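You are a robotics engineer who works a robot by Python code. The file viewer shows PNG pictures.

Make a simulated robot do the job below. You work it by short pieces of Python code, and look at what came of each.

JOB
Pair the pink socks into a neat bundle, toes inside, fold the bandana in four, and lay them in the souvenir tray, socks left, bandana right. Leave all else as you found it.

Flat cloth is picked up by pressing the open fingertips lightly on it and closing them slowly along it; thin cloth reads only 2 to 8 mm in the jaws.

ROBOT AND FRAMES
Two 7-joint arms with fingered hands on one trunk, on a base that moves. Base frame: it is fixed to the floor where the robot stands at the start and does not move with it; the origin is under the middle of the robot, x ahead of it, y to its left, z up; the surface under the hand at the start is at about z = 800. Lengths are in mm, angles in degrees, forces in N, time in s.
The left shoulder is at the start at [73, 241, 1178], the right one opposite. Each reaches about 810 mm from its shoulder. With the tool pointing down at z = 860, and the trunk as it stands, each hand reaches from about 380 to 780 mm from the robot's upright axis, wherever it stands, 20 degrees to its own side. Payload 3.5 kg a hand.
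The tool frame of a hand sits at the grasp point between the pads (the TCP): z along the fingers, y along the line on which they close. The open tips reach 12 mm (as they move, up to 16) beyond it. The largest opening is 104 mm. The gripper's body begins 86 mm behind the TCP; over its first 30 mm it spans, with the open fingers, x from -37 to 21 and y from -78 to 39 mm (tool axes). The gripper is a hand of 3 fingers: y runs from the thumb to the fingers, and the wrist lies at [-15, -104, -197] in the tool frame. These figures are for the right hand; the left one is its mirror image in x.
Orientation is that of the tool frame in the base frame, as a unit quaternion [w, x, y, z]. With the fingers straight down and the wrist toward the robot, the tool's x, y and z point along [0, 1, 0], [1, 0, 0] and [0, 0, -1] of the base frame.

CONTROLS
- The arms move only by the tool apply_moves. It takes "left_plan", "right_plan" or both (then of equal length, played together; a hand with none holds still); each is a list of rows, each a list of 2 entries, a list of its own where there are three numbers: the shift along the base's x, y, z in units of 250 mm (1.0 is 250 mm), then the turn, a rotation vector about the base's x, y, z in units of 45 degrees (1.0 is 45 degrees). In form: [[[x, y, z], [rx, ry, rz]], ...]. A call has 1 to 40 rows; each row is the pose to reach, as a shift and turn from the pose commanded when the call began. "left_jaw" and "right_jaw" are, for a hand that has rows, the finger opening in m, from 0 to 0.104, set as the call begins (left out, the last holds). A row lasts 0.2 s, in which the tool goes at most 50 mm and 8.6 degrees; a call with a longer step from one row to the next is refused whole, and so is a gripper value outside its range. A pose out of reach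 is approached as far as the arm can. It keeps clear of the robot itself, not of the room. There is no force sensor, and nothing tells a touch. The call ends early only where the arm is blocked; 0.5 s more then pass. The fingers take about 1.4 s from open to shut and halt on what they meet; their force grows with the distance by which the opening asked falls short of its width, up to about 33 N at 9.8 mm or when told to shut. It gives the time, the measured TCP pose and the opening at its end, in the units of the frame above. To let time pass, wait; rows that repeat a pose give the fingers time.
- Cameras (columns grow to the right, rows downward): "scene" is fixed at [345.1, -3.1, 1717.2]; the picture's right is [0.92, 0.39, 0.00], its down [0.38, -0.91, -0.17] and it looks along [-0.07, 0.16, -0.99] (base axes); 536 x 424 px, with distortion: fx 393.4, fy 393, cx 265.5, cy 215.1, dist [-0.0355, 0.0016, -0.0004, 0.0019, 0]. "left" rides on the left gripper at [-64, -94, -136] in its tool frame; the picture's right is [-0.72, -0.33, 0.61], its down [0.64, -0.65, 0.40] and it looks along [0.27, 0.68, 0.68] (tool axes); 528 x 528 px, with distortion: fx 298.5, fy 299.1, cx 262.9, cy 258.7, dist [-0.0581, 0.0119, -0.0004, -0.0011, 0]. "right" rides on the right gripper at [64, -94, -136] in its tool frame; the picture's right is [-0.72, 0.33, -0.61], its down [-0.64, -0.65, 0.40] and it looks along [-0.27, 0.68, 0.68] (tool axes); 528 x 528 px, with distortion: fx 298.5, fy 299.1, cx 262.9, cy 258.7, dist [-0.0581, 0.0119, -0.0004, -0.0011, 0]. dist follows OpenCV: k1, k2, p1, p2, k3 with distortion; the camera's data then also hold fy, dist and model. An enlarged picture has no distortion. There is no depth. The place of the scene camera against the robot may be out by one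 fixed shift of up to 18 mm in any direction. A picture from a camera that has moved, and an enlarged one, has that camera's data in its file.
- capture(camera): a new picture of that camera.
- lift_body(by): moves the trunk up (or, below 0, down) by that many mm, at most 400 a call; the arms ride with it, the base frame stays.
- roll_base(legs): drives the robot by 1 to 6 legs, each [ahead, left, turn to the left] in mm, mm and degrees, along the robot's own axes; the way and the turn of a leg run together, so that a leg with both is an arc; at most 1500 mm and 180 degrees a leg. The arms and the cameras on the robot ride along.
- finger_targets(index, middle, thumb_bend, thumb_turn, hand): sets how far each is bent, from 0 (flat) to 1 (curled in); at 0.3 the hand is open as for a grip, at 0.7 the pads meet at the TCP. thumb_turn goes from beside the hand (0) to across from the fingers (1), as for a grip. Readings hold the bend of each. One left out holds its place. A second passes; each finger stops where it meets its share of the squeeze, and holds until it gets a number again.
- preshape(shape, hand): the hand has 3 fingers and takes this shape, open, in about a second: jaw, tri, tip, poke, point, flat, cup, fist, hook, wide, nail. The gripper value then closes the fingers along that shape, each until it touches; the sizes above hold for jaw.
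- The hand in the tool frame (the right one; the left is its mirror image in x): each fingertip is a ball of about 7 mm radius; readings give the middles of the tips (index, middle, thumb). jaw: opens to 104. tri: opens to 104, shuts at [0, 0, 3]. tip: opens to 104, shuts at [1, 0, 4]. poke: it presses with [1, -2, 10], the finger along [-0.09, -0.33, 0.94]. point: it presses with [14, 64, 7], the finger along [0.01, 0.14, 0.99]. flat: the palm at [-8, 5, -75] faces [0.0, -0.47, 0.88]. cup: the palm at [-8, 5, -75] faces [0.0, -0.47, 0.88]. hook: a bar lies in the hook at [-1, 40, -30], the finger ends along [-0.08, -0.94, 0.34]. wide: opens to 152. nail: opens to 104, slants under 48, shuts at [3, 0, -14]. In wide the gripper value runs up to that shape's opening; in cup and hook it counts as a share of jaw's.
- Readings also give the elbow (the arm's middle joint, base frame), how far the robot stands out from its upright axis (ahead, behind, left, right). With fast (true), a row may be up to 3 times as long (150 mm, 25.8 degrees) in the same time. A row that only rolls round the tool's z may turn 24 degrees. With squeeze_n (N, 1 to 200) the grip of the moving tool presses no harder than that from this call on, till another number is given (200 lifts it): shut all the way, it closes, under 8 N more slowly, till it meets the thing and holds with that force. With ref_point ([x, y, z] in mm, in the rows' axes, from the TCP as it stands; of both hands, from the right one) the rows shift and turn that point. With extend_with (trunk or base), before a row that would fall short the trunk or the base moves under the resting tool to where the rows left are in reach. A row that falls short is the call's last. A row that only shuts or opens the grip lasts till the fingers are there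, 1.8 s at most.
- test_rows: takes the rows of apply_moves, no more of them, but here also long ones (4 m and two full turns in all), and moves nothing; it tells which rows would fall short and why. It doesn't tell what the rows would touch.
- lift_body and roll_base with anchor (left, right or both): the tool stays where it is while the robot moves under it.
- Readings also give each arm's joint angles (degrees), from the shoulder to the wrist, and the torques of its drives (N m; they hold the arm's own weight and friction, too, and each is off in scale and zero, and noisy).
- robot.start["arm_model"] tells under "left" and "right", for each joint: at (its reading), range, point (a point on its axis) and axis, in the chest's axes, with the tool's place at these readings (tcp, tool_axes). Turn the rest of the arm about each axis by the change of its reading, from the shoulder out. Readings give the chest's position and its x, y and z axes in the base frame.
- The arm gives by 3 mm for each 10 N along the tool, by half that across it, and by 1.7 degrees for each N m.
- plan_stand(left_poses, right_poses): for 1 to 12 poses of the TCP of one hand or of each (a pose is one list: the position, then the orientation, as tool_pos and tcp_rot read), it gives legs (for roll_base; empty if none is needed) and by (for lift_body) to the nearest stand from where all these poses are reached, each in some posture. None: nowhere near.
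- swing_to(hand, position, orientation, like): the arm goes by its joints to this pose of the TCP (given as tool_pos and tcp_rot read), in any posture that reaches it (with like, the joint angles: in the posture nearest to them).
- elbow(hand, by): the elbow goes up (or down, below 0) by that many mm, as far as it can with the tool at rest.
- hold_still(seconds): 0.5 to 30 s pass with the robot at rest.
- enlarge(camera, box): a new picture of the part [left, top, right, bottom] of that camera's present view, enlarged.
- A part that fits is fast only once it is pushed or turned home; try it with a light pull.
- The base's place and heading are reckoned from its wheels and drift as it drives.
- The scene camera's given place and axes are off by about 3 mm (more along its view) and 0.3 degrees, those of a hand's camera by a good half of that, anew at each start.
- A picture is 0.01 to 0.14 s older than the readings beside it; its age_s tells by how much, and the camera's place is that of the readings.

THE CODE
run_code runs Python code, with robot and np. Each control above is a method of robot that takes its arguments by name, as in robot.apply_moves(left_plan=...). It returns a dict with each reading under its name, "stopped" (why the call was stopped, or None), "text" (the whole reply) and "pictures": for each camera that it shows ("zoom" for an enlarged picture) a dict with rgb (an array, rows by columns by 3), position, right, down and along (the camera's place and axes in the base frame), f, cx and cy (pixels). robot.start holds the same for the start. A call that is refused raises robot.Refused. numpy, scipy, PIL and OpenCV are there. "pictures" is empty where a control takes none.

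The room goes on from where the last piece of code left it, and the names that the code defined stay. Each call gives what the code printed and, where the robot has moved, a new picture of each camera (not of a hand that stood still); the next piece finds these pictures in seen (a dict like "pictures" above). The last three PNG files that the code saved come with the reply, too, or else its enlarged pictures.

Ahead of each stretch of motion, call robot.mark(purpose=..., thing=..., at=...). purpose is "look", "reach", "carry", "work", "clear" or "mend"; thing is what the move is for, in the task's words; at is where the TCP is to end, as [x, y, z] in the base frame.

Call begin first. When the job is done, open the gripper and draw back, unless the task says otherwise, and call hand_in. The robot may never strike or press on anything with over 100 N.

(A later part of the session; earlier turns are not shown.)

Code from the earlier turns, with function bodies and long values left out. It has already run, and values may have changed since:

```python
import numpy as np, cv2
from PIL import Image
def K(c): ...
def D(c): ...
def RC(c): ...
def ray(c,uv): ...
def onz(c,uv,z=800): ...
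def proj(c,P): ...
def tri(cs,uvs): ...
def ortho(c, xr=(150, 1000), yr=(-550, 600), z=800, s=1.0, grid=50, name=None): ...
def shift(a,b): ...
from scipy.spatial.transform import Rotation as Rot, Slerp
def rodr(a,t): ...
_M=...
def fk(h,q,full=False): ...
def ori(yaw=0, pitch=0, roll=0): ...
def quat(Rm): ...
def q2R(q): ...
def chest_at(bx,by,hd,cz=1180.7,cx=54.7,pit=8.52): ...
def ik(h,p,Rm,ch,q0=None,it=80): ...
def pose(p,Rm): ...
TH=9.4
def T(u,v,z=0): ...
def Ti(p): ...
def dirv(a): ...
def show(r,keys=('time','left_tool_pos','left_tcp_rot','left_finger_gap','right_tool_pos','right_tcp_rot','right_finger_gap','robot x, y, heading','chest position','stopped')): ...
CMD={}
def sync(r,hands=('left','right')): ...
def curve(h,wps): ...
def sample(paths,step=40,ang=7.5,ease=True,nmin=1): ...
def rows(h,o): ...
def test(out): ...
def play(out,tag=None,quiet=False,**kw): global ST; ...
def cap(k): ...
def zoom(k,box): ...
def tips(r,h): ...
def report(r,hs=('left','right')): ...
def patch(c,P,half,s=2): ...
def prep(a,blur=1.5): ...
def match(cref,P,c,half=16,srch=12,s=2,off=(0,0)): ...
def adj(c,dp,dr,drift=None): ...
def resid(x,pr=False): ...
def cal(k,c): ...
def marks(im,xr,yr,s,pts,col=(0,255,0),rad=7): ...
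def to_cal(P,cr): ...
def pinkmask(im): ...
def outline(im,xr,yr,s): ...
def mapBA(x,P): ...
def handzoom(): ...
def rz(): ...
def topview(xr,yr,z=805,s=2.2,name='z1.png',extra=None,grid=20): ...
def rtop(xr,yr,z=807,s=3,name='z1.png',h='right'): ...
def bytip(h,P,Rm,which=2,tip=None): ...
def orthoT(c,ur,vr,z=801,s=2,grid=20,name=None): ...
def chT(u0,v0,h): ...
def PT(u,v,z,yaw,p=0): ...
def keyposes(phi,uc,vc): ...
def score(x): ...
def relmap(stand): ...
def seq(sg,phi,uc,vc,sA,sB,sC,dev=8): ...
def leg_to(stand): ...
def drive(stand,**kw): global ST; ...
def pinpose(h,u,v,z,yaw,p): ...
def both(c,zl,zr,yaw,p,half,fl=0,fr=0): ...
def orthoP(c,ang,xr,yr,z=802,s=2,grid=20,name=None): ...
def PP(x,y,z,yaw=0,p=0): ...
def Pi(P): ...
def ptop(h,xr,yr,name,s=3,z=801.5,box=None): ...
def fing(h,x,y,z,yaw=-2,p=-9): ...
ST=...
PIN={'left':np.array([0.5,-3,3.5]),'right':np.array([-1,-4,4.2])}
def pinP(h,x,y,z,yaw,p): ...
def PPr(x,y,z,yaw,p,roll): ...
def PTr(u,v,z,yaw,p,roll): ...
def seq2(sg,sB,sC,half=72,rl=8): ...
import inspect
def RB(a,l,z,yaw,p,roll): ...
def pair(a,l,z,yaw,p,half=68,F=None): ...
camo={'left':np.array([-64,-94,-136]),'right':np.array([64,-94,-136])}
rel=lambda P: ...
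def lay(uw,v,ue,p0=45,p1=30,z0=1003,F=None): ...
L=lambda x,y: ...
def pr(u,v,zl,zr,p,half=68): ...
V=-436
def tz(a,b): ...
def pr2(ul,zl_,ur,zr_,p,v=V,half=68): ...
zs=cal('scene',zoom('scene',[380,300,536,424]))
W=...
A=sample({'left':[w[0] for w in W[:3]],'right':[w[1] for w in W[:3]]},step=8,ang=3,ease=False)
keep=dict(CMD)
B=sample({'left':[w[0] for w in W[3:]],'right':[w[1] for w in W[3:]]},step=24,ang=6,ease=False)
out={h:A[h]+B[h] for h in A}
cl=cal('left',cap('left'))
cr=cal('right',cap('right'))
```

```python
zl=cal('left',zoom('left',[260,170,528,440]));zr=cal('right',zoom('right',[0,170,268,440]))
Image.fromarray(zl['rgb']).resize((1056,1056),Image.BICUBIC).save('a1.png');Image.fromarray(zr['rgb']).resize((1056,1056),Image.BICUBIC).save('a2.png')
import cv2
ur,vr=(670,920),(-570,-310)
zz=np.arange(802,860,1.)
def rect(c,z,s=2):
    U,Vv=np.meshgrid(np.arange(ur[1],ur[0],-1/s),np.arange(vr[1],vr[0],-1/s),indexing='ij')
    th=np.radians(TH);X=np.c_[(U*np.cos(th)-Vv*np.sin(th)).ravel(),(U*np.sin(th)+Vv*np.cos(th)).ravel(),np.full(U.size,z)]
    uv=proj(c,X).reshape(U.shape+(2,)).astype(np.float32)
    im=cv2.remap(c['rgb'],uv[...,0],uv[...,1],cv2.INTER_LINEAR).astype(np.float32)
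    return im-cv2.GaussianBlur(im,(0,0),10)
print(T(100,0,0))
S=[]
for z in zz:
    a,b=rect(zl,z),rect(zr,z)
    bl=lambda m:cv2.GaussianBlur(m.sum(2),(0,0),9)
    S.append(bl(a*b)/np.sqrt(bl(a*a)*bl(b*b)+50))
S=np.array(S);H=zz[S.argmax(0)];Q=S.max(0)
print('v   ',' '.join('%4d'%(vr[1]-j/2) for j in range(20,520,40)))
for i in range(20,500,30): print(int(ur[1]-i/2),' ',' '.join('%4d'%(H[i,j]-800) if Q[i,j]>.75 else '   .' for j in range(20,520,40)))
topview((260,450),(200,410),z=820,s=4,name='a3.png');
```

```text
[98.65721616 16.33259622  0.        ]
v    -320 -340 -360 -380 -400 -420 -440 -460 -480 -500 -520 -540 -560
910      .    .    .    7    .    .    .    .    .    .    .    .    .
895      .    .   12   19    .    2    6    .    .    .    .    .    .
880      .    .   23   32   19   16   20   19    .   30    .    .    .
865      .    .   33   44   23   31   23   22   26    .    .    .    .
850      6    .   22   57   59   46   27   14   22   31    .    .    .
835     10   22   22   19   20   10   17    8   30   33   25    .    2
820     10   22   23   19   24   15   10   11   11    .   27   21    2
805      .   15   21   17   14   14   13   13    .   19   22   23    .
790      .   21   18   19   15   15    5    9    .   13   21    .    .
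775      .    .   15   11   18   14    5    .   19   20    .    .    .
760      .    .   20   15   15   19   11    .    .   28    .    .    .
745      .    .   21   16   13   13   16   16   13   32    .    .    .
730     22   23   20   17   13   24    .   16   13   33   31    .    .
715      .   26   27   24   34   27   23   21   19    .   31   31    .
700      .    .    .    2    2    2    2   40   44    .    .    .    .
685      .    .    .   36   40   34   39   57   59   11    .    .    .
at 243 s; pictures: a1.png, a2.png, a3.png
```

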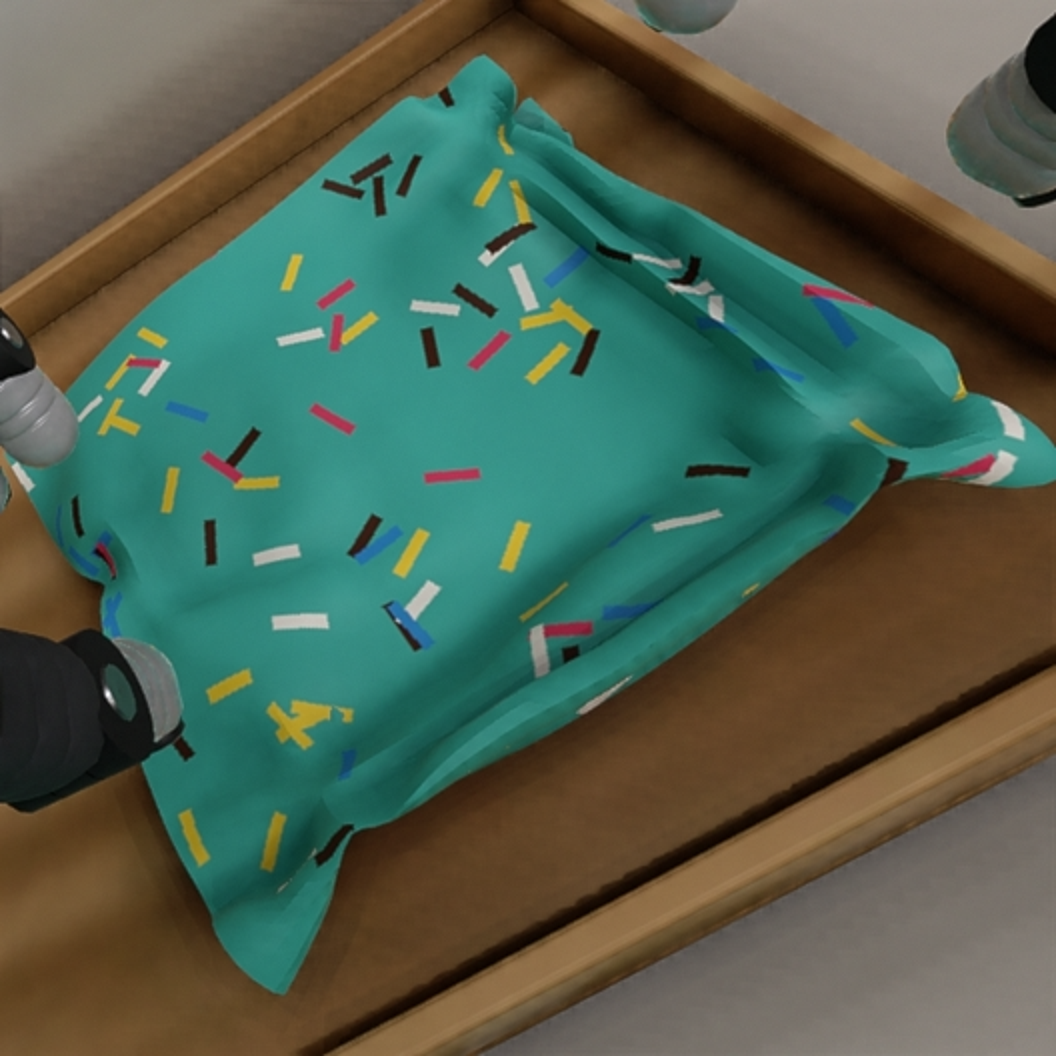

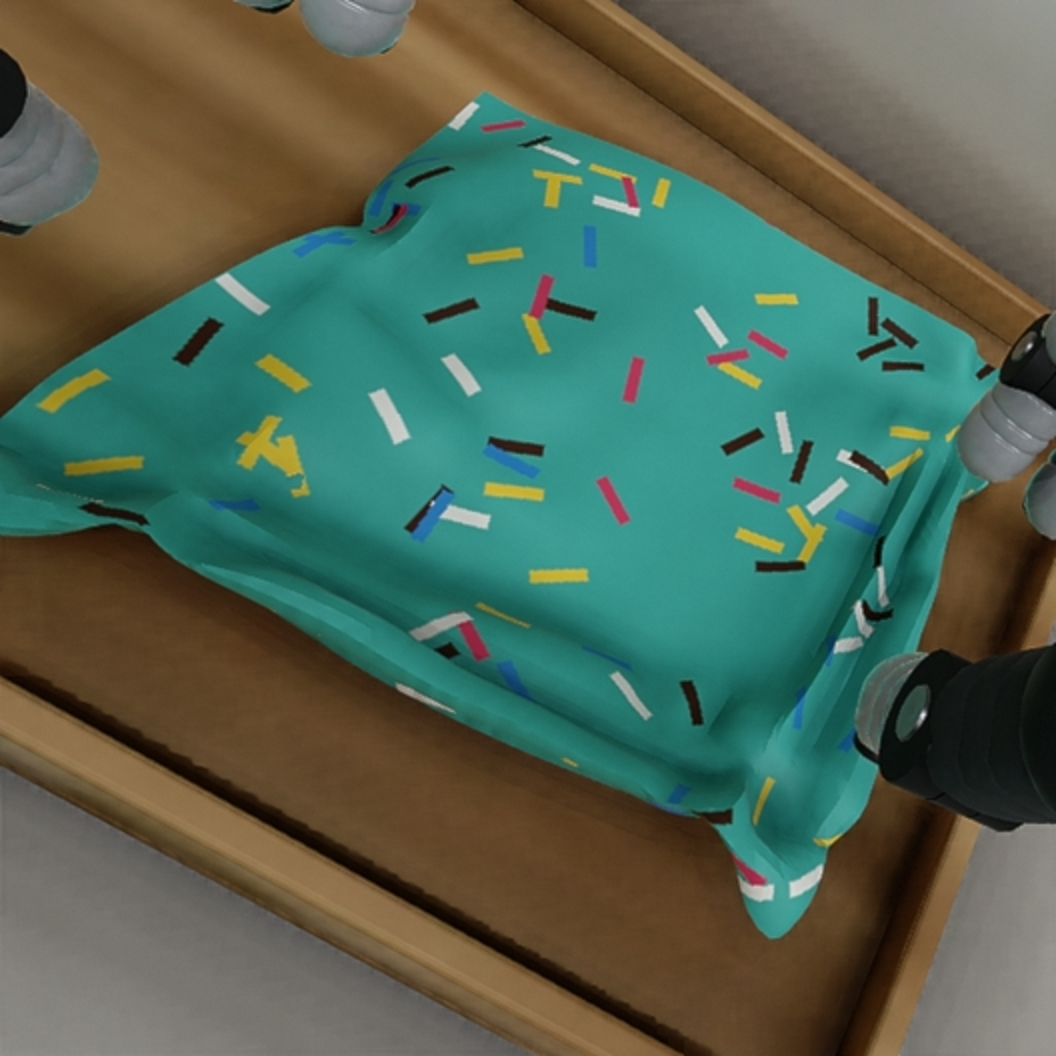

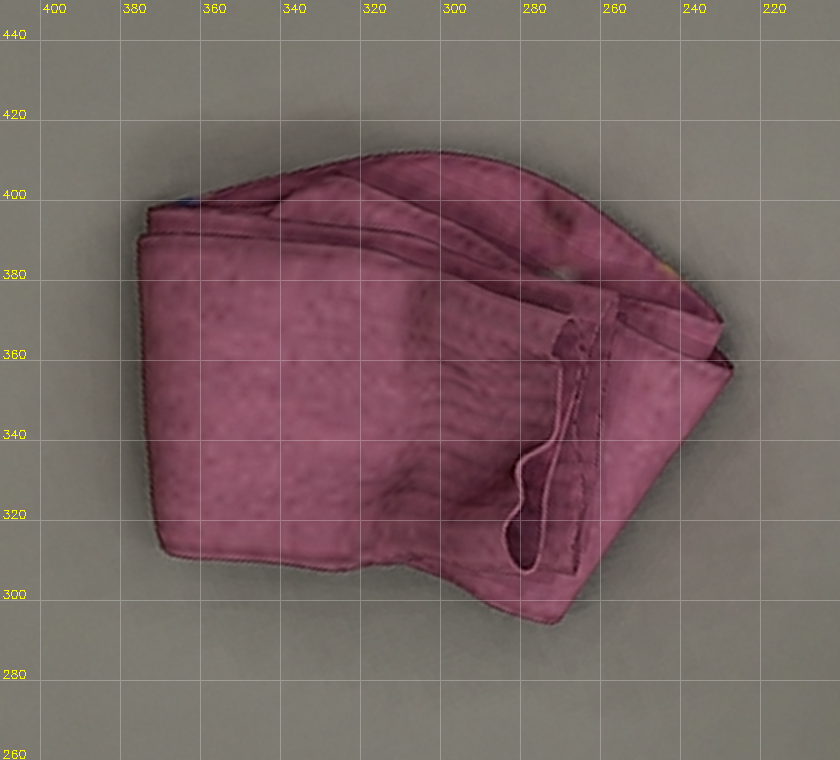

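```python
sync(ST)
ch=(np.array(ST['chest position']),np.array(ST['chest axes']).T)
print(ch[0],_M['left']['rg'].T)
q0=ST['left_joint angles']
for yaw in (56,65,75):
  for p in (15,30,40):
    q,e,m,el=ik('left',(332,268,818),ori(yaw,p,0),ch,q0,it=200)
    print(yaw,p,q.round(),round(e,1),round(m,1),el.round())
for yaw in (0,15,30):
  for p in (30,40):
    q,e,m,el=ik('left',T(770,-195,828),ori(TH+yaw,p,0),ch,q0,it=200)
    print('tray',yaw,p,q.round(),round(e,1),round(m,1),el.round())
print('scene tray corner',Ti(onz(zs,[(517,146),(110,47)],826)).round(),Ti(onz(zs,[(517,146),(120,50)],826)).round())
```

```text
[ 210.3 -322.3 1180.1] [[ -66.  -23. -147.    2. -164. -115. -172.]
 [ 170.  147.  147.  144.  164.  115.  172.]]
56 15 [  40.  110. -103.  129.  -22.  -60.  147.] 0.0 15.5 [ 136.  207. 1237.]
56 30 [ 15.  99. -91. 126. -33. -86. 159.] 0.0 13.5 [ 177.  220. 1195.]
56 40 [  -2.   92.  -76.  122.  -38. -100.  159.] 0.0 12.8 [ 182.  220. 1156.]
65 15 [ 36. 107. -97. 130. -11. -67. 147.] 0.0 13.6 [ 148.  212. 1229.]
65 30 [ 13.  97. -84. 129. -22. -91. 157.] 0.0 15.4 [ 182.  221. 1184.]
65 40 [  -6.   89.  -67.  124.  -28. -104.  156.] 0.0 11.1 [ 182.  219. 1144.]
75 15 [ 32. 104. -89. 131.   0. -75. 149.] 0.0 12.8 [ 162.  216. 1219.]
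75 30 [  8.  94. -73. 129. -10. -97. 155.] 0.0 14.7 [ 188.  221. 1170.]
75 40 [ -14.   85.  -52.  125.  -19. -109.  152.] 0.0 6.3 [ 178.  216. 1126.]
tray 0 30 [ 44.  30. -52.  88. -14. -50.  68.] 0.0 53.0 [366.  65. 964.]
tray 0 40 [ 38.  28. -49.  87. -34. -45.  80.] 0.0 51.2 [346.  56. 945.]
tray 15 30 [ 45.  22. -53.  84. -22. -66.  76.] 0.0 45.2 [383.  29. 956.]
tray 15 40 [ 41.  21. -52.  82. -39. -63.  84.] 0.0 43.7 [368.  19. 940.]
tray 30 30 [ 47.  12. -51.  75. -30. -79.  82.] 0.0 35.4 [403. -19. 954.]
tray 30 40 [ 43.  10. -51.  72. -45. -76.  88.] 0.0 33.3 [390. -32. 940.]
scene tray corner [[946. -62. 826.]
 [668. -60. 826.]] [[946. -62. 826.]
 [675. -61. 826.]]
at 243 s; pictures: none, as the robot has not moved
```

```python
res=[]
for h,stands in (('left',[(u,v,a) for u in (60,95) for v in (-300,-220,-140) for a in (0,12,24)]),('right',[(u,v,a) for u in (60,95) for v in (-60,20) for a in (0,12,24)])):
  for st in stands:
    b=T(st[0],st[1]);ch=chest_at(b[0],b[1],TH+st[2])
    q0=ST[h+'_joint angles'];ms=[];qs=[]
    for P,Rm in (((332,268,818),ori(62,35,0)),(T(815,-195,900),ori(TH,35,0)),(T(760,-195,826),ori(TH,35,0))):
        q,e,m,el=ik(h,P,Rm,ch,q0,it=100);ms.append(m if e<2 else -e);qs.append((q.round().tolist(),el.round().tolist()))
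    res.append((round(min(ms),1),h,st,np.round(ms),qs[0]))
for x in sorted(res,key=lambda x:-x[0])[:14]: print(x)
```

```text
(np.float64(32.9), 'right', (60, -60, 24), array([33., 48., 45.]), ([30.0, 10.0, -81.0, 107.0, -40.0, -62.0, 68.0], [373.0, -166.0, 898.0]))
(np.float64(31.2), 'right', (60, 20, 0), array([31., 48., 51.]), ([29.0, 8.0, -85.0, 107.0, -30.0, -45.0, 54.0], [280.0, -192.0, 896.0]))
(np.float64(31.2), 'right', (95, 20, 0), array([31., 54., 55.]), ([26.0, 8.0, -87.0, 110.0, -35.0, -48.0, 55.0], [294.0, -189.0, 889.0]))
(np.float64(30.5), 'right', (95, -60, 24), array([30., 39., 37.]), ([27.0, 7.0, -84.0, 107.0, -44.0, -65.0, 68.0], [386.0, -158.0, 891.0]))
(np.float64(29.7), 'right', (60, 20, 12), array([30., 59., 55.]), ([26.0, 16.0, -82.0, 114.0, -37.0, -52.0, 61.0], [322.0, -184.0, 896.0]))
(np.float64(28.2), 'right', (95, 20, 12), array([28., 49., 46.]), ([23.0, 15.0, -85.0, 116.0, -42.0, -56.0, 61.0], [338.0, -179.0, 889.0]))
(np.float64(24.5), 'right', (60, -60, 12), array([24., 59., 57.]), ([32.0, 1.0, -85.0, 99.0, -36.0, -54.0, 64.0], [334.0, -181.0, 902.0]))
(np.float64(23.1), 'right', (60, 20, 24), array([23., 48., 45.]), ([22.0, 24.0, -79.0, 121.0, -44.0, -60.0, 67.0], [365.0, -170.0, 900.0]))
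(np.float64(23.1), 'right', (95, -60, 12), array([23., 51., 48.]), ([29.0, 0.0, -87.0, 100.0, -40.0, -57.0, 64.0], [348.0, -176.0, 895.0]))
(np.float64(22.6), 'right', (95, 20, 24), array([23., 39., 37.]), ([19.0, 21.0, -82.0, 121.0, -49.0, -63.0, 67.0], [380.0, -162.0, 892.0]))
(np.float64(16.2), 'right', (60, -60, 0), array([16., 39., 42.]), ([32.0, -7.0, -88.0, 91.0, -31.0, -46.0, 59.0], [290.0, -191.0, 907.0]))
(np.float64(16.1), 'right', (95, -60, 0), array([16., 44., 46.]), ([28.0, -7.0, -90.0, 93.0, -36.0, -49.0, 58.0], [304.0, -189.0, 899.0]))
(np.float64(15.8), 'left', (95, -300, 12), array([16., 21., 25.]), ([-0.0, 72.0, -48.0, 128.0, -35.0, -90.0, 117.0], [24.0, 232.0, 1062.0]))
(np.float64(15.3), 'left', (60, -300, 0), array([15., 35., 38.]), ([-4.0, 83.0, -54.0, 129.0, -28.0, -98.0, 135.0], [97.0, 256.0, 1113.0]))
at 243 s; pictures: none, as the robot has not moved
```

```python
robot.mark(purpose='reach',thing='pink sock bundle',at=list(T(690,-110,960)))
r=drive((70,10,4))
sync(ST)
cl=cal('left',cap('left'));cr=cal('right',cap('right'))
```

```text
[-31.688101463256807, 356.90689006354427, 8.2]
base [68.2, 22.5, 13.0] [71. 11.  0.] 3.5999999999999996
t 245.2 stopped None chest [122.9, 32.7, 1180.1]
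  left [661.8 186.2 959.6] err [ 1.   1.8 -0.6] ang 0.3 gap 31.6 tips [[-5.9, 23.9, 3.7], [10.6, 23.6, 5.1], [-0.3, -25.8, 3.0]] 
     q [67.2, 10.2, -51.6, 88.0, 22.9, -87.1, 58.9] tau [10.93, -0.57, 3.36, 2.42, -0.54, 0.6, 0.07] elb [ 390.  303. 1036.]
  right [703.   55.4 960.2] err [1.7 0.4 0.1] ang 0.4 gap 33.4 tips [[5.5, 24.1, 3.8], [-10.8, 24.5, 3.5], [-0.3, -25.2, 3.1]] 
     q [70.1, 27.9, -54.4, 92.0, 40.5, -75.2, 49.3] tau [13.93, -0.06, 5.49, 2.86, -0.3, 0.48, 0.2] elb [ 423. -327. 1062.]
at 245 s; pictures: scene, right, left
```

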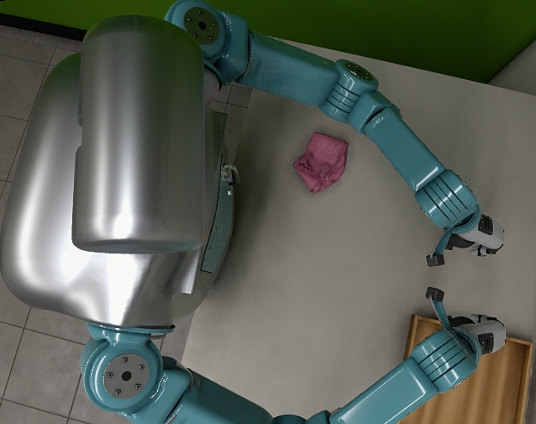

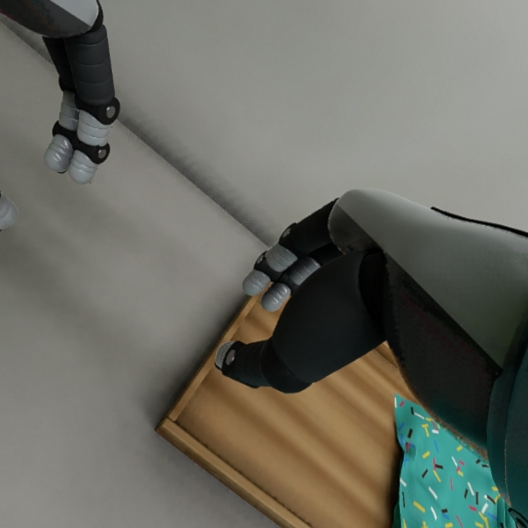

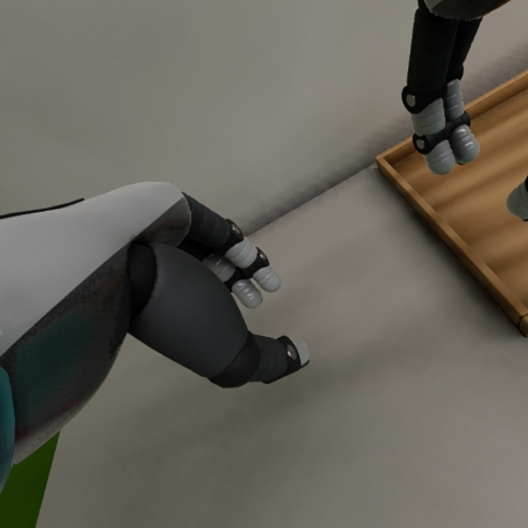

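```python
print('near-left',Ti(onz(cr,[(155,429)],826)).round(),Ti(onz(cl,[(526,336)],826)).round(),'far-left',Ti(onz(cl,[(376,157)],826)).round())
print('bandana left edge',Ti(onz(cr,[(395,394),(402,452),(398,520)],815)).round().tolist())
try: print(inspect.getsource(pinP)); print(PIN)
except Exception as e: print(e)
WL=[RB(590,130,975,8,6,-8),RB(520,330,1000,20,12,-3),RB(430,450,1010,25,15,0)]
WR=[(np.array([640,60,955.]),ori(18,8,8)),(np.array([450,150,930.]),ori(42,14,3)),(np.array([318,232,895.]),ori(62,14,0))]
out=sample({'left':WL,'right':WR},step=38,ang=7)
test(out)
print([round(float(np.linalg.norm(a[0]+a[1]@camo['left']-b[0]-b[1]@camo['right']))) for a,b in zip(out['left'],out['right'])])
print(out['left'][-1][0])
```

```text
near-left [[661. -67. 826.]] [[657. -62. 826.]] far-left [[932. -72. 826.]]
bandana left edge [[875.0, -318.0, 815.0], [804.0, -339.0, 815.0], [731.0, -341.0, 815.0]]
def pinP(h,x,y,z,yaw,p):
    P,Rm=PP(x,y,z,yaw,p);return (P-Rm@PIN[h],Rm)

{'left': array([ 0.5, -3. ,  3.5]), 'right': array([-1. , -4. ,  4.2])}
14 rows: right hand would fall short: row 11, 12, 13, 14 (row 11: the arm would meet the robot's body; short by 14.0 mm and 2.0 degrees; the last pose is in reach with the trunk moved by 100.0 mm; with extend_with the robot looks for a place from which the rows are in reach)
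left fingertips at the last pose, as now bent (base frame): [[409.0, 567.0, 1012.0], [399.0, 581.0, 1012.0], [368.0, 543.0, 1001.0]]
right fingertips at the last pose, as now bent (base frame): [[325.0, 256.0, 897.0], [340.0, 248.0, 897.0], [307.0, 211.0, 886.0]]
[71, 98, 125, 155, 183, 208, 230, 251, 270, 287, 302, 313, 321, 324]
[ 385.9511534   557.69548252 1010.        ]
at 245 s; pictures: scene
```

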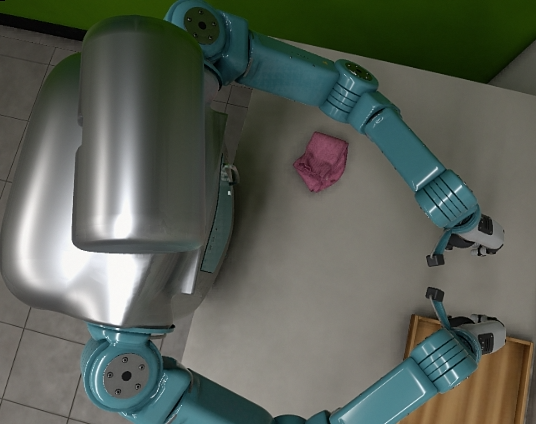

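```python
def tr(poses,h='right'):
    r=robot.test_rows(**{h+'_plan':rows(h,poses)});return [l[:230] for l in r['text'].split('\n') if 'fingertips' not in l]
for yaw in (62,72,82):
  for roll in (0,8):
    d=np.array([np.cos(np.radians(yaw)),np.sin(np.radians(yaw)),0])
    F=np.array([345,290,822.])
    ps=[(np.array([450,150,930.]),ori(50,14,roll)),(F-d*45+[0,0,55],ori(yaw,14,roll)),(F-d*38+[0,0,-5],ori(yaw,14,roll)),(F-d*12+[0,0,-3],ori(yaw,38,roll)),(F+[30,-20,80],ori(yaw,38,roll))]
    print(yaw,roll,tr(ps))
```

```text
62 0 ["right hand would fall short: row 2, 3, 4, 5 (row 2: the arm would meet the robot's body; short by 97.0 mm and 7.0 degrees; another posture of the arm reaches the last pose; with extend_with the robot looks for a place from which t"]
62 8 ["right hand would fall short: row 2, 3, 4, 5 (row 2: the arm would meet the robot's body; short by 72.0 mm and 5.0 degrees; another posture of the arm reaches the last pose; with extend_with the robot looks for a place from which t"]
72 0 ["right hand would fall short: row 2, 3, 4, 5 (row 2: the arm would meet the robot's body; short by 79.0 mm and 11.0 degrees; another posture of the arm reaches the last pose; with extend_with the robot looks for a place from which "]
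72 8 ["right hand would fall short: row 2 (row 2: the arm would meet the robot's body; short by 35.0 mm and 5.0 degrees; another posture of the arm reaches the last pose; with extend_with the robot looks for a place from which the rows a"]
82 0 ["right hand would fall short: row 2 (row 2: the arm would meet the robot's body; short by 15.0 mm and 3.0 degrees; another posture of the arm reaches the last pose; with extend_with the robot looks for a place from which the rows a"]
82 8 ['every row is in reach']
at 245 s; pictures: scene
```

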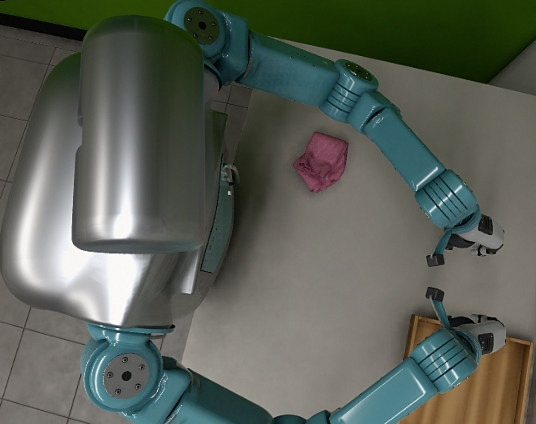

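```python
WL=[RB(590,130,975,8,6,-8),RB(540,300,995,18,12,-3),RB(470,420,1005,22,15,0)]
WR=[(np.array([640,62,955.]),ori(22,7,10)),(np.array([470,160,925.]),ori(58,12,10)),(np.array([338,246,885.]),ori(80,14,10))]
out=sample({'left':WL,'right':WR},step=36,ang=7)
test(out)
rr=robot.test_rows(**{h+'_plan':rows(h,o) for h,o in out.items()})
if 'every row' in rr['text']:
    robot.mark(purpose='reach',thing='pink sock bundle',at=[338,246,885])
    r=play(out,right_jaw=.062)
    rtop((260,450),(200,410),820,4,'a1.png','right')
```

```text
15 rows: every row is in reach
left fingertips at the last pose, as now bent (base frame): [[456.0, 546.0, 1007.0], [446.0, 560.0, 1007.0], [413.0, 524.0, 996.0]]
right fingertips at the last pose, as now bent (base frame): [[336.0, 271.0, 888.0], [353.0, 269.0, 885.0], [334.0, 223.0, 876.0]]
t 248.6 stopped None chest [122.9, 32.9, 1180.1]
  left [ 431.3  536.5 1004.2] err [-0.4 -1.  -0.8] ang 0.1 gap 31.6 tips [[-5.9, 23.9, 3.7], [10.6, 23.6, 5.1], [-0.3, -25.8, 3.0]] 
     q [25.2, 91.8, -19.7, 132.9, 39.3, -67.5, 76.1] tau [4.35, 7.52, 4.12, 0.28, -0.68, 0.34, 0.1] elb [ 136.  555. 1186.]
  right [339.8 247.7 885.1] err [1.8 1.7 0.1] ang 0.4 gap 60.8 tips [[5.8, 38.0, 4.1], [-10.6, 37.8, 3.6], [-0.1, -39.7, 3.2]] 
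     q [55.9, 10.2, -78.7, 115.5, 35.0, -59.0, 32.5] tau [9.82, -3.47, 5.23, 4.0, -0.01, 0.66, 0.25] elb [ 389. -238.  978.]
at 249 s; pictures: scene, right, left, a1.png
```

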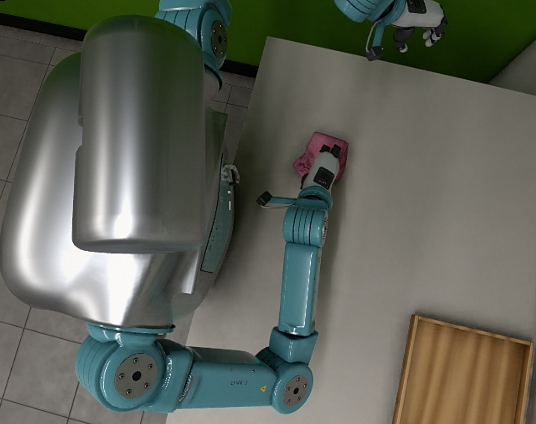

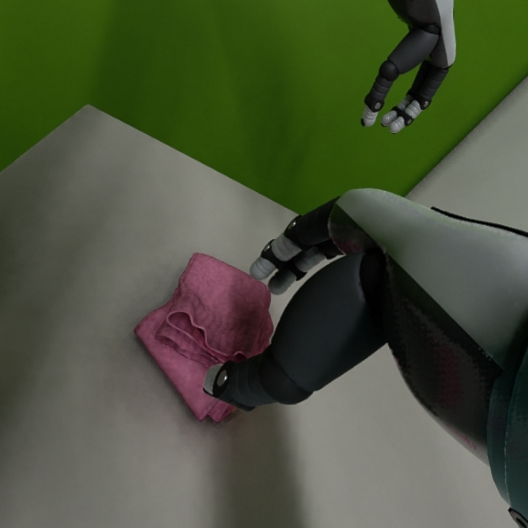

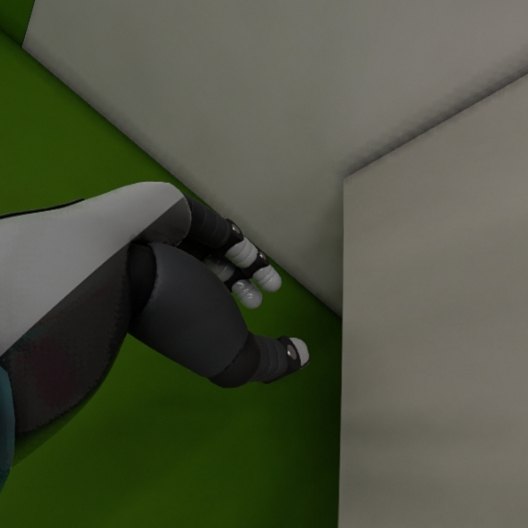

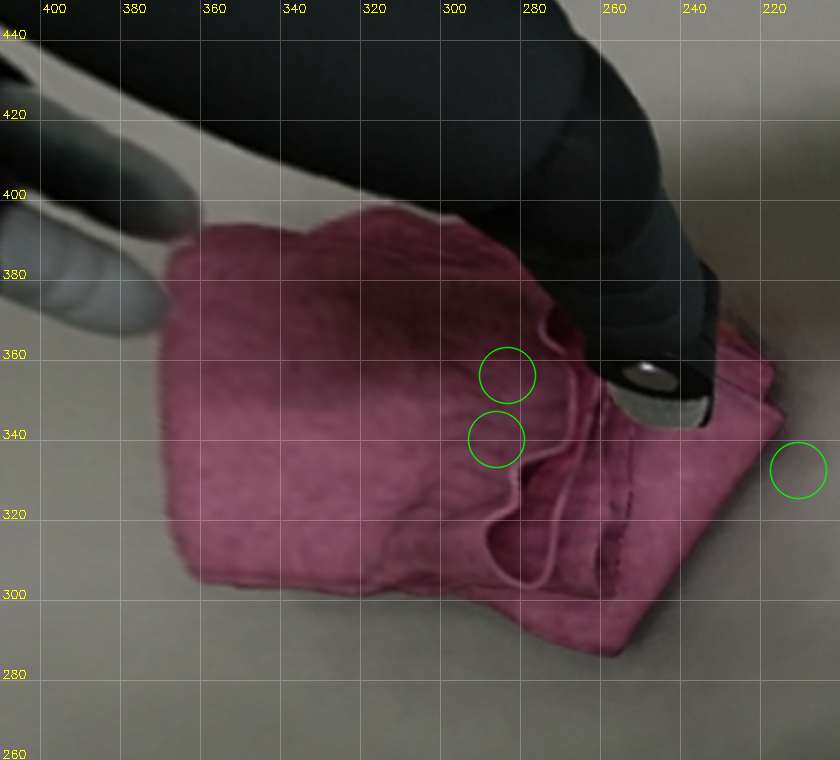

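```python
zr=cal('right',zoom('right',[115,240,305,430]))
Image.fromarray(zr['rgb']).resize((1056,1056),Image.BICUBIC).save('a1.png')
```

```text
at 249 s; pictures: a1.png
```

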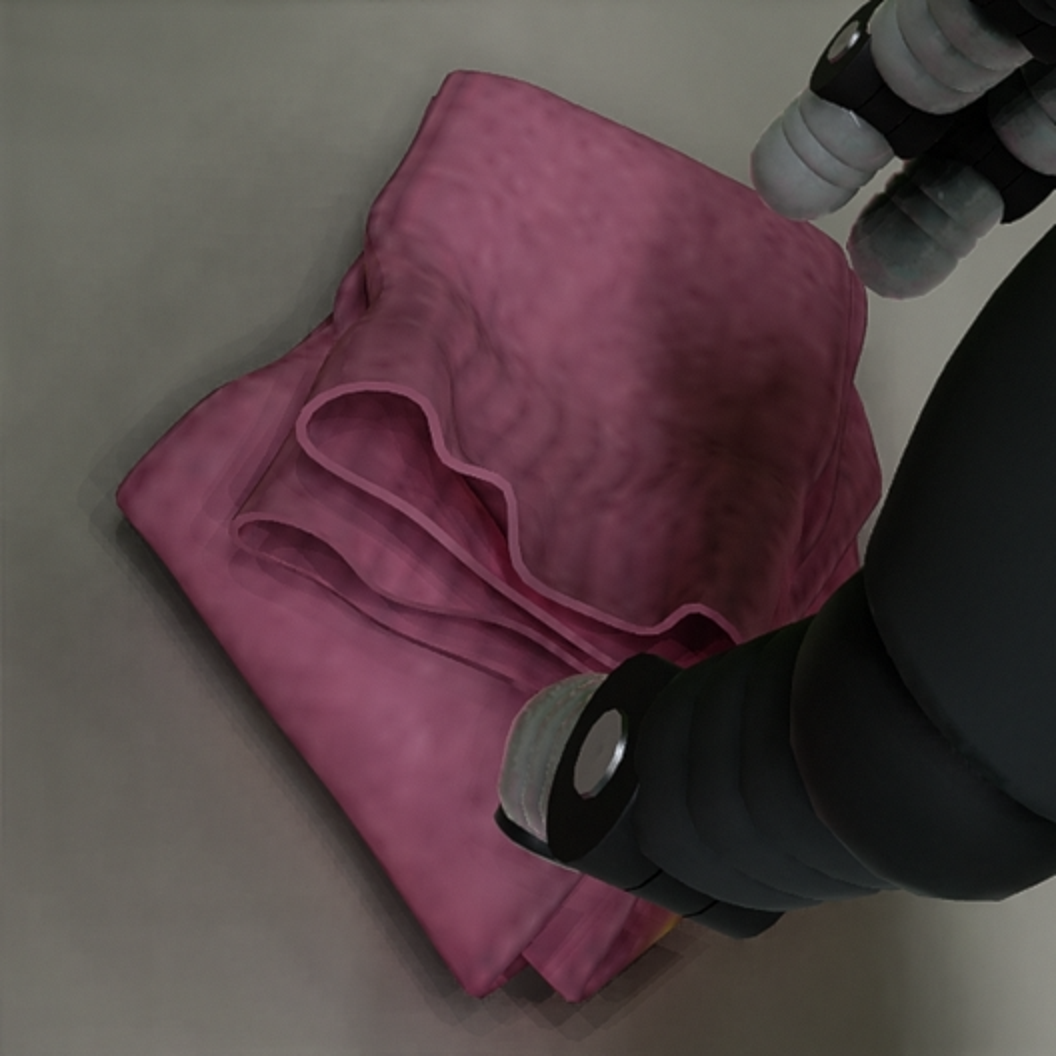

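```python
F=np.array([340,288,824.])
def fp(gap,p,Fp=F,yaw=80,roll=8):
    Rm=ori(yaw,p,roll);t=np.array([-2.4,gap/2+7.3,4.0]);return (np.array(Fp)-Rm@t,Rm)
def th(pose,gap): return pose[0]+pose[1]@np.array([0,-(gap/2+8),3.2])
for g,p in ((61,12),(61,13),(48,15),(34,19.5),(24,24),(16,31),(8,36)):
    P=fp(g,p);print(g,p,P[0].round(1),th(P,g).round(1))
g0=fp(61,12.3)
out=sample({'right':[(g0[0]+[0,-1,25],g0[1]),g0]},step=16)
test(out)
keep=dict(CMD);print(tr([g0,fp(34,19.5),fp(14,32)]))
robot.mark(purpose='reach',thing='pink sock bundle',at=list(g0[0]))
r=play(out)
print(tips(ST,'right').round(1))
zr=cal('right',zoom('right',[130,180,370,420]))
```

```text
61 12 [331.6 251.  820.3] [324.8 214.7 809.2]
61 13 [331.6 251.1 819.7] [324.8 214.9 807.9]
48 15 [332.8 257.4 820. ] [327.1 227.9 808.7]
34 19.5 [334.  264.3 819.9] [329.6 242.3 808.6]
24 24 [334.8 269.2 820.1] [331.5 252.6 809. ]
16 31 [335.5 273.2 819.8] [333.  261.4 808.8]
8 36 [336.2 276.8 820.8] [334.4 269.2 811.2]
6 rows: every row is in reach
right fingertips at the last pose, as now bent (base frame): [[332.0, 290.0, 825.0], [349.0, 287.0, 823.0], [325.0, 214.0, 809.0]]
['every row is in reach']
t 250.0 stopped None chest [122.7, 32.8, 1180.1]
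  right [332.4 251.2 821. ] err [0.8 0.2 0.9] ang 0.3 gap 60.8 tips [[5.8, 38.0, 4.1], [-10.6, 37.8, 3.6], [-0.1, -39.7, 3.2]] 
     q [50.2, 9.5, -83.2, 108.4, 28.0, -53.0, 30.0] tau [8.29, -3.56, 4.17, 3.47, -0.06, 0.52, 0.13] elb [ 365. -234.  951.]
[[332.7 289.5 826.1]
 [348.8 286.9 824.3]
 [325.5 213.8 809.2]]
at 250 s; pictures: scene, right, 442_zoom.png
```

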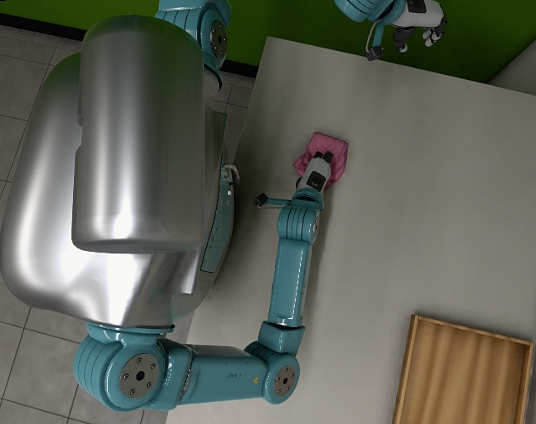

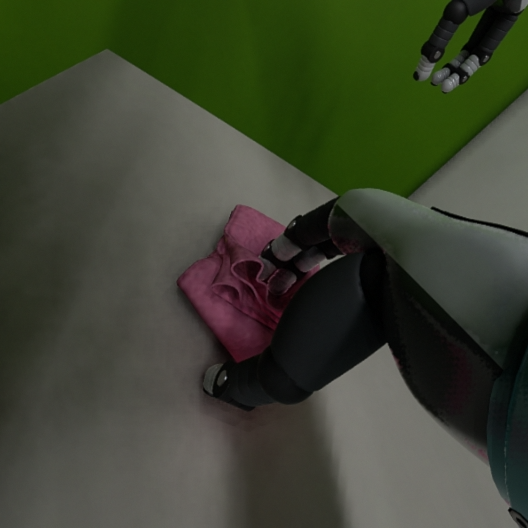

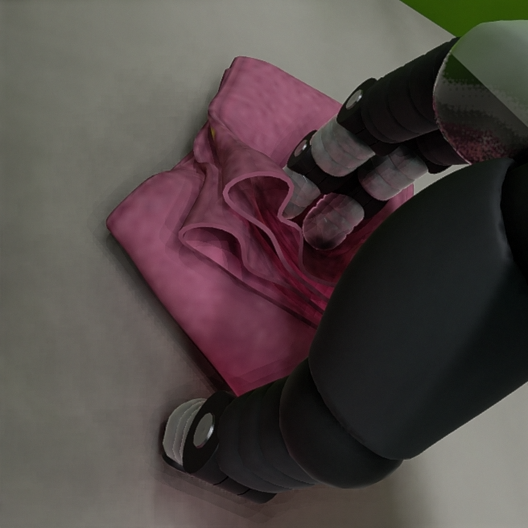

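```python
F=np.array([340,288,821.5])
def fpz(g,zt=808.3,pmax=36):
    p=min(pmax,np.degrees(np.arcsin((F[2]-zt)/(g+15.3)))+.6);return fp(g,p,F)
gs=np.linspace(61,30,7)[1:]
out={'right':[fpz(g) for g in gs]}
print([th(o,g).round(1).tolist() for o,g in zip(out['right'],gs)])
r=play(out,right_jaw=.032,squeeze_n=7)
print(tips(ST,'right').round(1))
zr=cal('right',zoom('right',[130,180,370,420]))
```

```text
[[325.6, 219.5, 808.7], [326.5, 224.6, 808.7], [327.4, 229.8, 808.8], [328.4, 235.0, 808.8], [329.3, 240.3, 808.9], [330.2, 245.5, 808.9]]
t 251.8 stopped None chest [122.7, 32.8, 1180.1]
  right [334.6 265.6 820.3] err [ 0.3 -0.5  1.4] ang 0.2 gap 27.8 tips [[6.5, 19.0, 3.0], [-11.2, 20.8, 2.5], [-0.6, -17.8, 1.5]] 
     q [48.0, 9.3, -82.8, 106.3, 24.4, -47.0, 29.3] tau [8.15, -4.34, 4.18, 3.51, -0.07, 0.39, 0.18] elb [ 356. -233.  944.]
[[331.1 285.2 824. ]
 [348.8 284.5 822.7]
 [332.1 249.3 813.5]]
at 252 s; pictures: scene, right, 445_zoom.png
```

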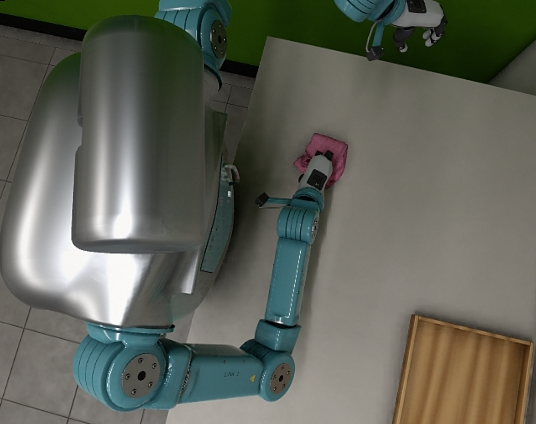

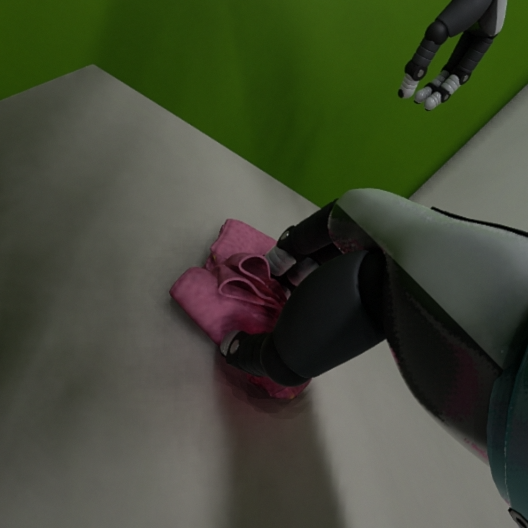

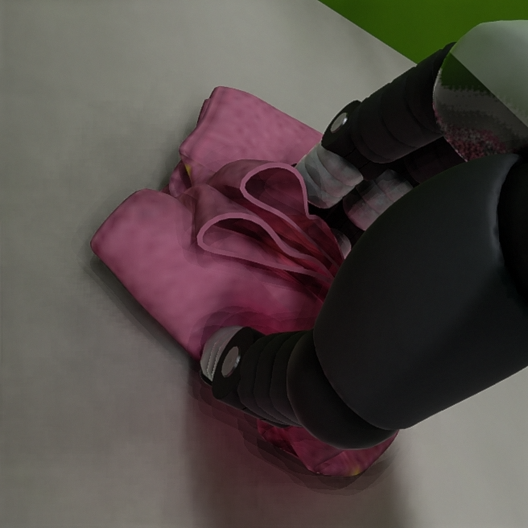

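```python
zr2=cal('right',zoom('right',[160,240,320,400]))
Image.fromarray(np.clip(zr2['rgb']*1.5,0,255).astype(np.uint8)).resize((1056,1056),Image.BICUBIC).save('a1.png')
print(onz(zr,[(92,245),(150,315),(200,358),(265,435),(345,475),(392,435)],805).round().tolist())
zs=cal('scene',zoom('scene',[280,120,365,205]));Image.fromarray(zs['rgb']).resize((1072,848),Image.BICUBIC).save('a2.png')
```

```text
[[289.0, 272.0, 805.0], [309.0, 258.0, 805.0], [325.0, 253.0, 805.0], [347.0, 239.0, 805.0], [372.0, 237.0, 805.0], [391.0, 256.0, 805.0]]
at 252 s; pictures: a1.png, a2.png
```

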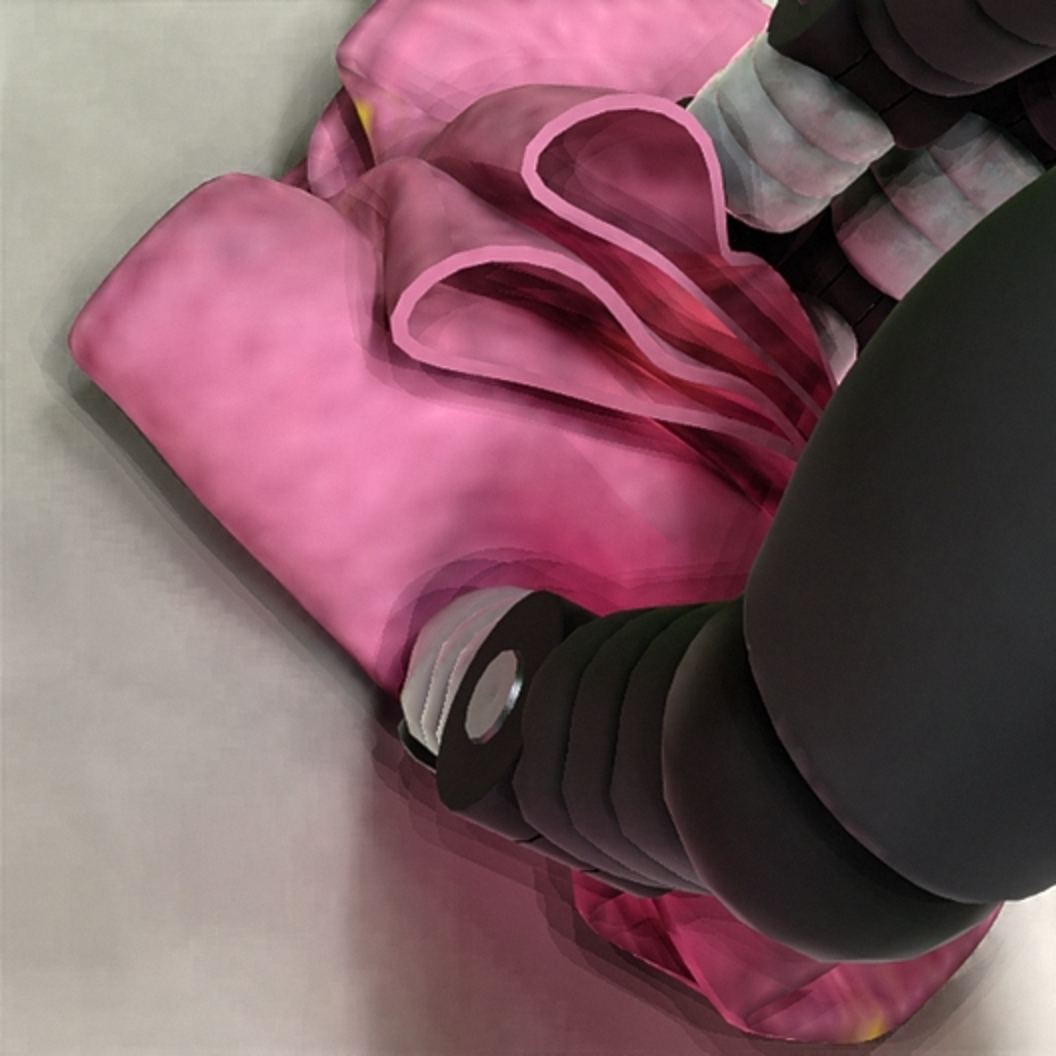

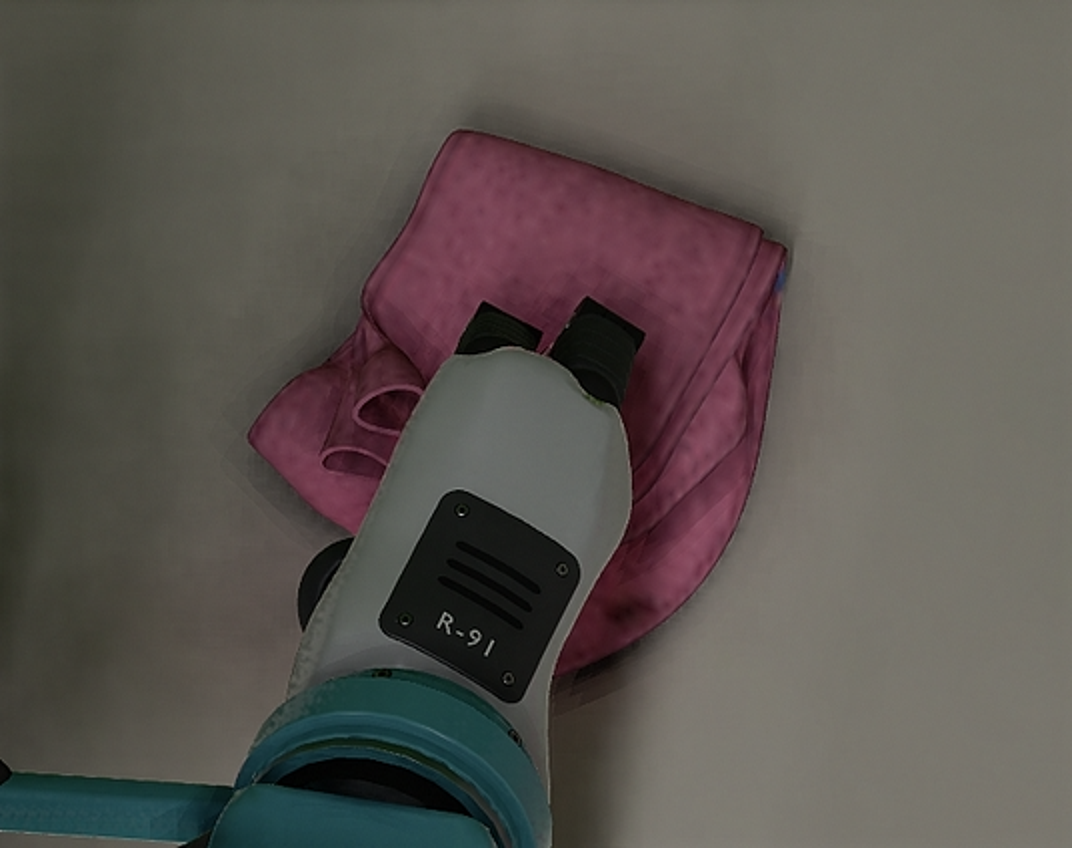

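```python
p0,R0_=CMD['right']
out={'right':[(p0+np.array([.7,4,0])*(i+1)/3,ori(80,17.6+ (i+1)*1.0,8)) for i in range(3)]}
print(np.degrees(Rot.from_matrix(out['right'][0][1]@R0_.T).magnitude()))
r=play(out,right_jaw=0,squeeze_n=14)
print(tips(ST,'right').round(1))
p1=CMD['right'][0]
robot.mark(purpose='carry',thing='pink sock bundle to the left half of the tray',at=list(T(790,-190,850)))
out=sample({'right':[(p1+[2,6,25],ori(80,24,8)),(p1+[8,14,70],ori(80,30,8))]},step=14,ang=5)
test(out)
r=play(out)
zr=cal('right',zoom('right',[120,220,420,520]))
```

```text
1.0587647372627018
t 252.9 stopped None chest [122.8, 32.8, 1180.1]
  right [334.2 270.6 820.4] err [-0.8  0.5  1.5] ang 0.2 gap 17.1 tips [[6.3, 13.2, 3.1], [-11.1, 14.7, 3.5], [0.4, -9.8, 0.5]] 
     q [46.3, 10.0, -82.5, 106.0, 22.2, -43.0, 28.8] tau [7.37, -3.65, 3.07, 4.02, 0.1, 0.18, 0.16] elb [ 351. -239.  941.]
[[329.9 284.7 823. ]
 [347.2 284.1 820.9]
 [332.2 261.8 816.5]]
7 rows: every row is in reach
right fingertips at the last pose, as now bent (base frame): [[339.0, 298.0, 894.0], [356.0, 298.0, 893.0], [342.0, 276.0, 883.0]]
t 255.1 stopped None chest [122.8, 32.9, 1180.2]
  right [343.7 284.4 889.5] err [0.7 0.3 0.6] ang 0.2 gap 13.3 tips [[6.2, 12.0, 2.6], [-10.1, 14.2, 3.0], [-0.8, -9.5, 1.7]] 
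     q [48.1, 10.6, -78.6, 112.1, 20.6, -41.4, 30.6] tau [9.06, -5.01, 4.32, 3.98, -0.11, 0.78, 0.25] elb [ 361. -240.  948.]
at 255 s; pictures: scene, right, 452_zoom.png
```

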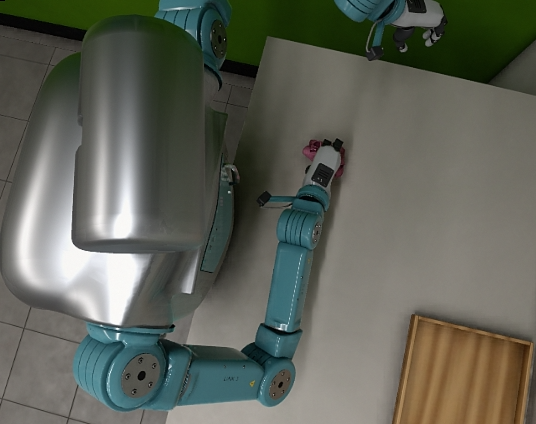

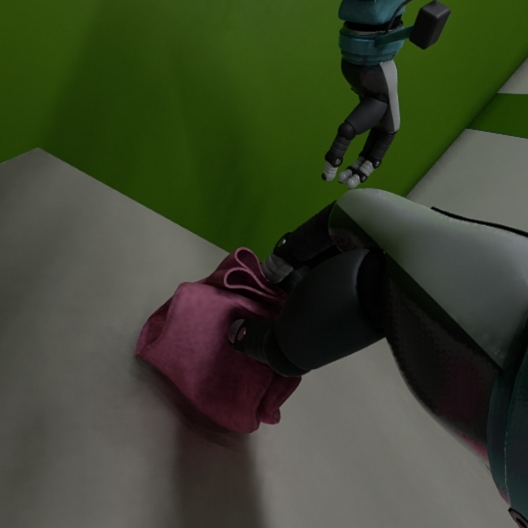

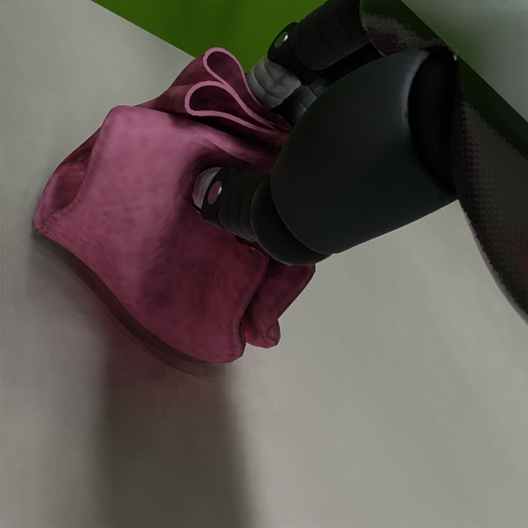

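```python
print(onz(zr,[(35,228),(130,320),(200,358),(240,358),(272,346)],804).round().tolist())
zr2=cal('right',zoom('right',[120,235,330,445]))
Image.fromarray(np.clip(zr2['rgb']*1.6,0,255).astype(np.uint8)).resize((1056,1056),Image.BICUBIC).save('a1.png')
zs=cal('scene',zoom('scene',[285,120,365,195]));Image.fromarray(np.clip(zs['rgb']*1.3,0,255).astype(np.uint8)).resize((1072,848),Image.BICUBIC).save('a2.png')
cl=cal('left',cap('left'));print(proj(cl,np.array([345,300,850.])))
```

```text
[[307.0, 314.0, 804.0], [357.0, 289.0, 804.0], [391.0, 284.0, 804.0], [413.0, 292.0, 804.0], [435.0, 305.0, 804.0]]
[[-1000. -1000.]]
at 255 s; pictures: a1.png, a2.png
```

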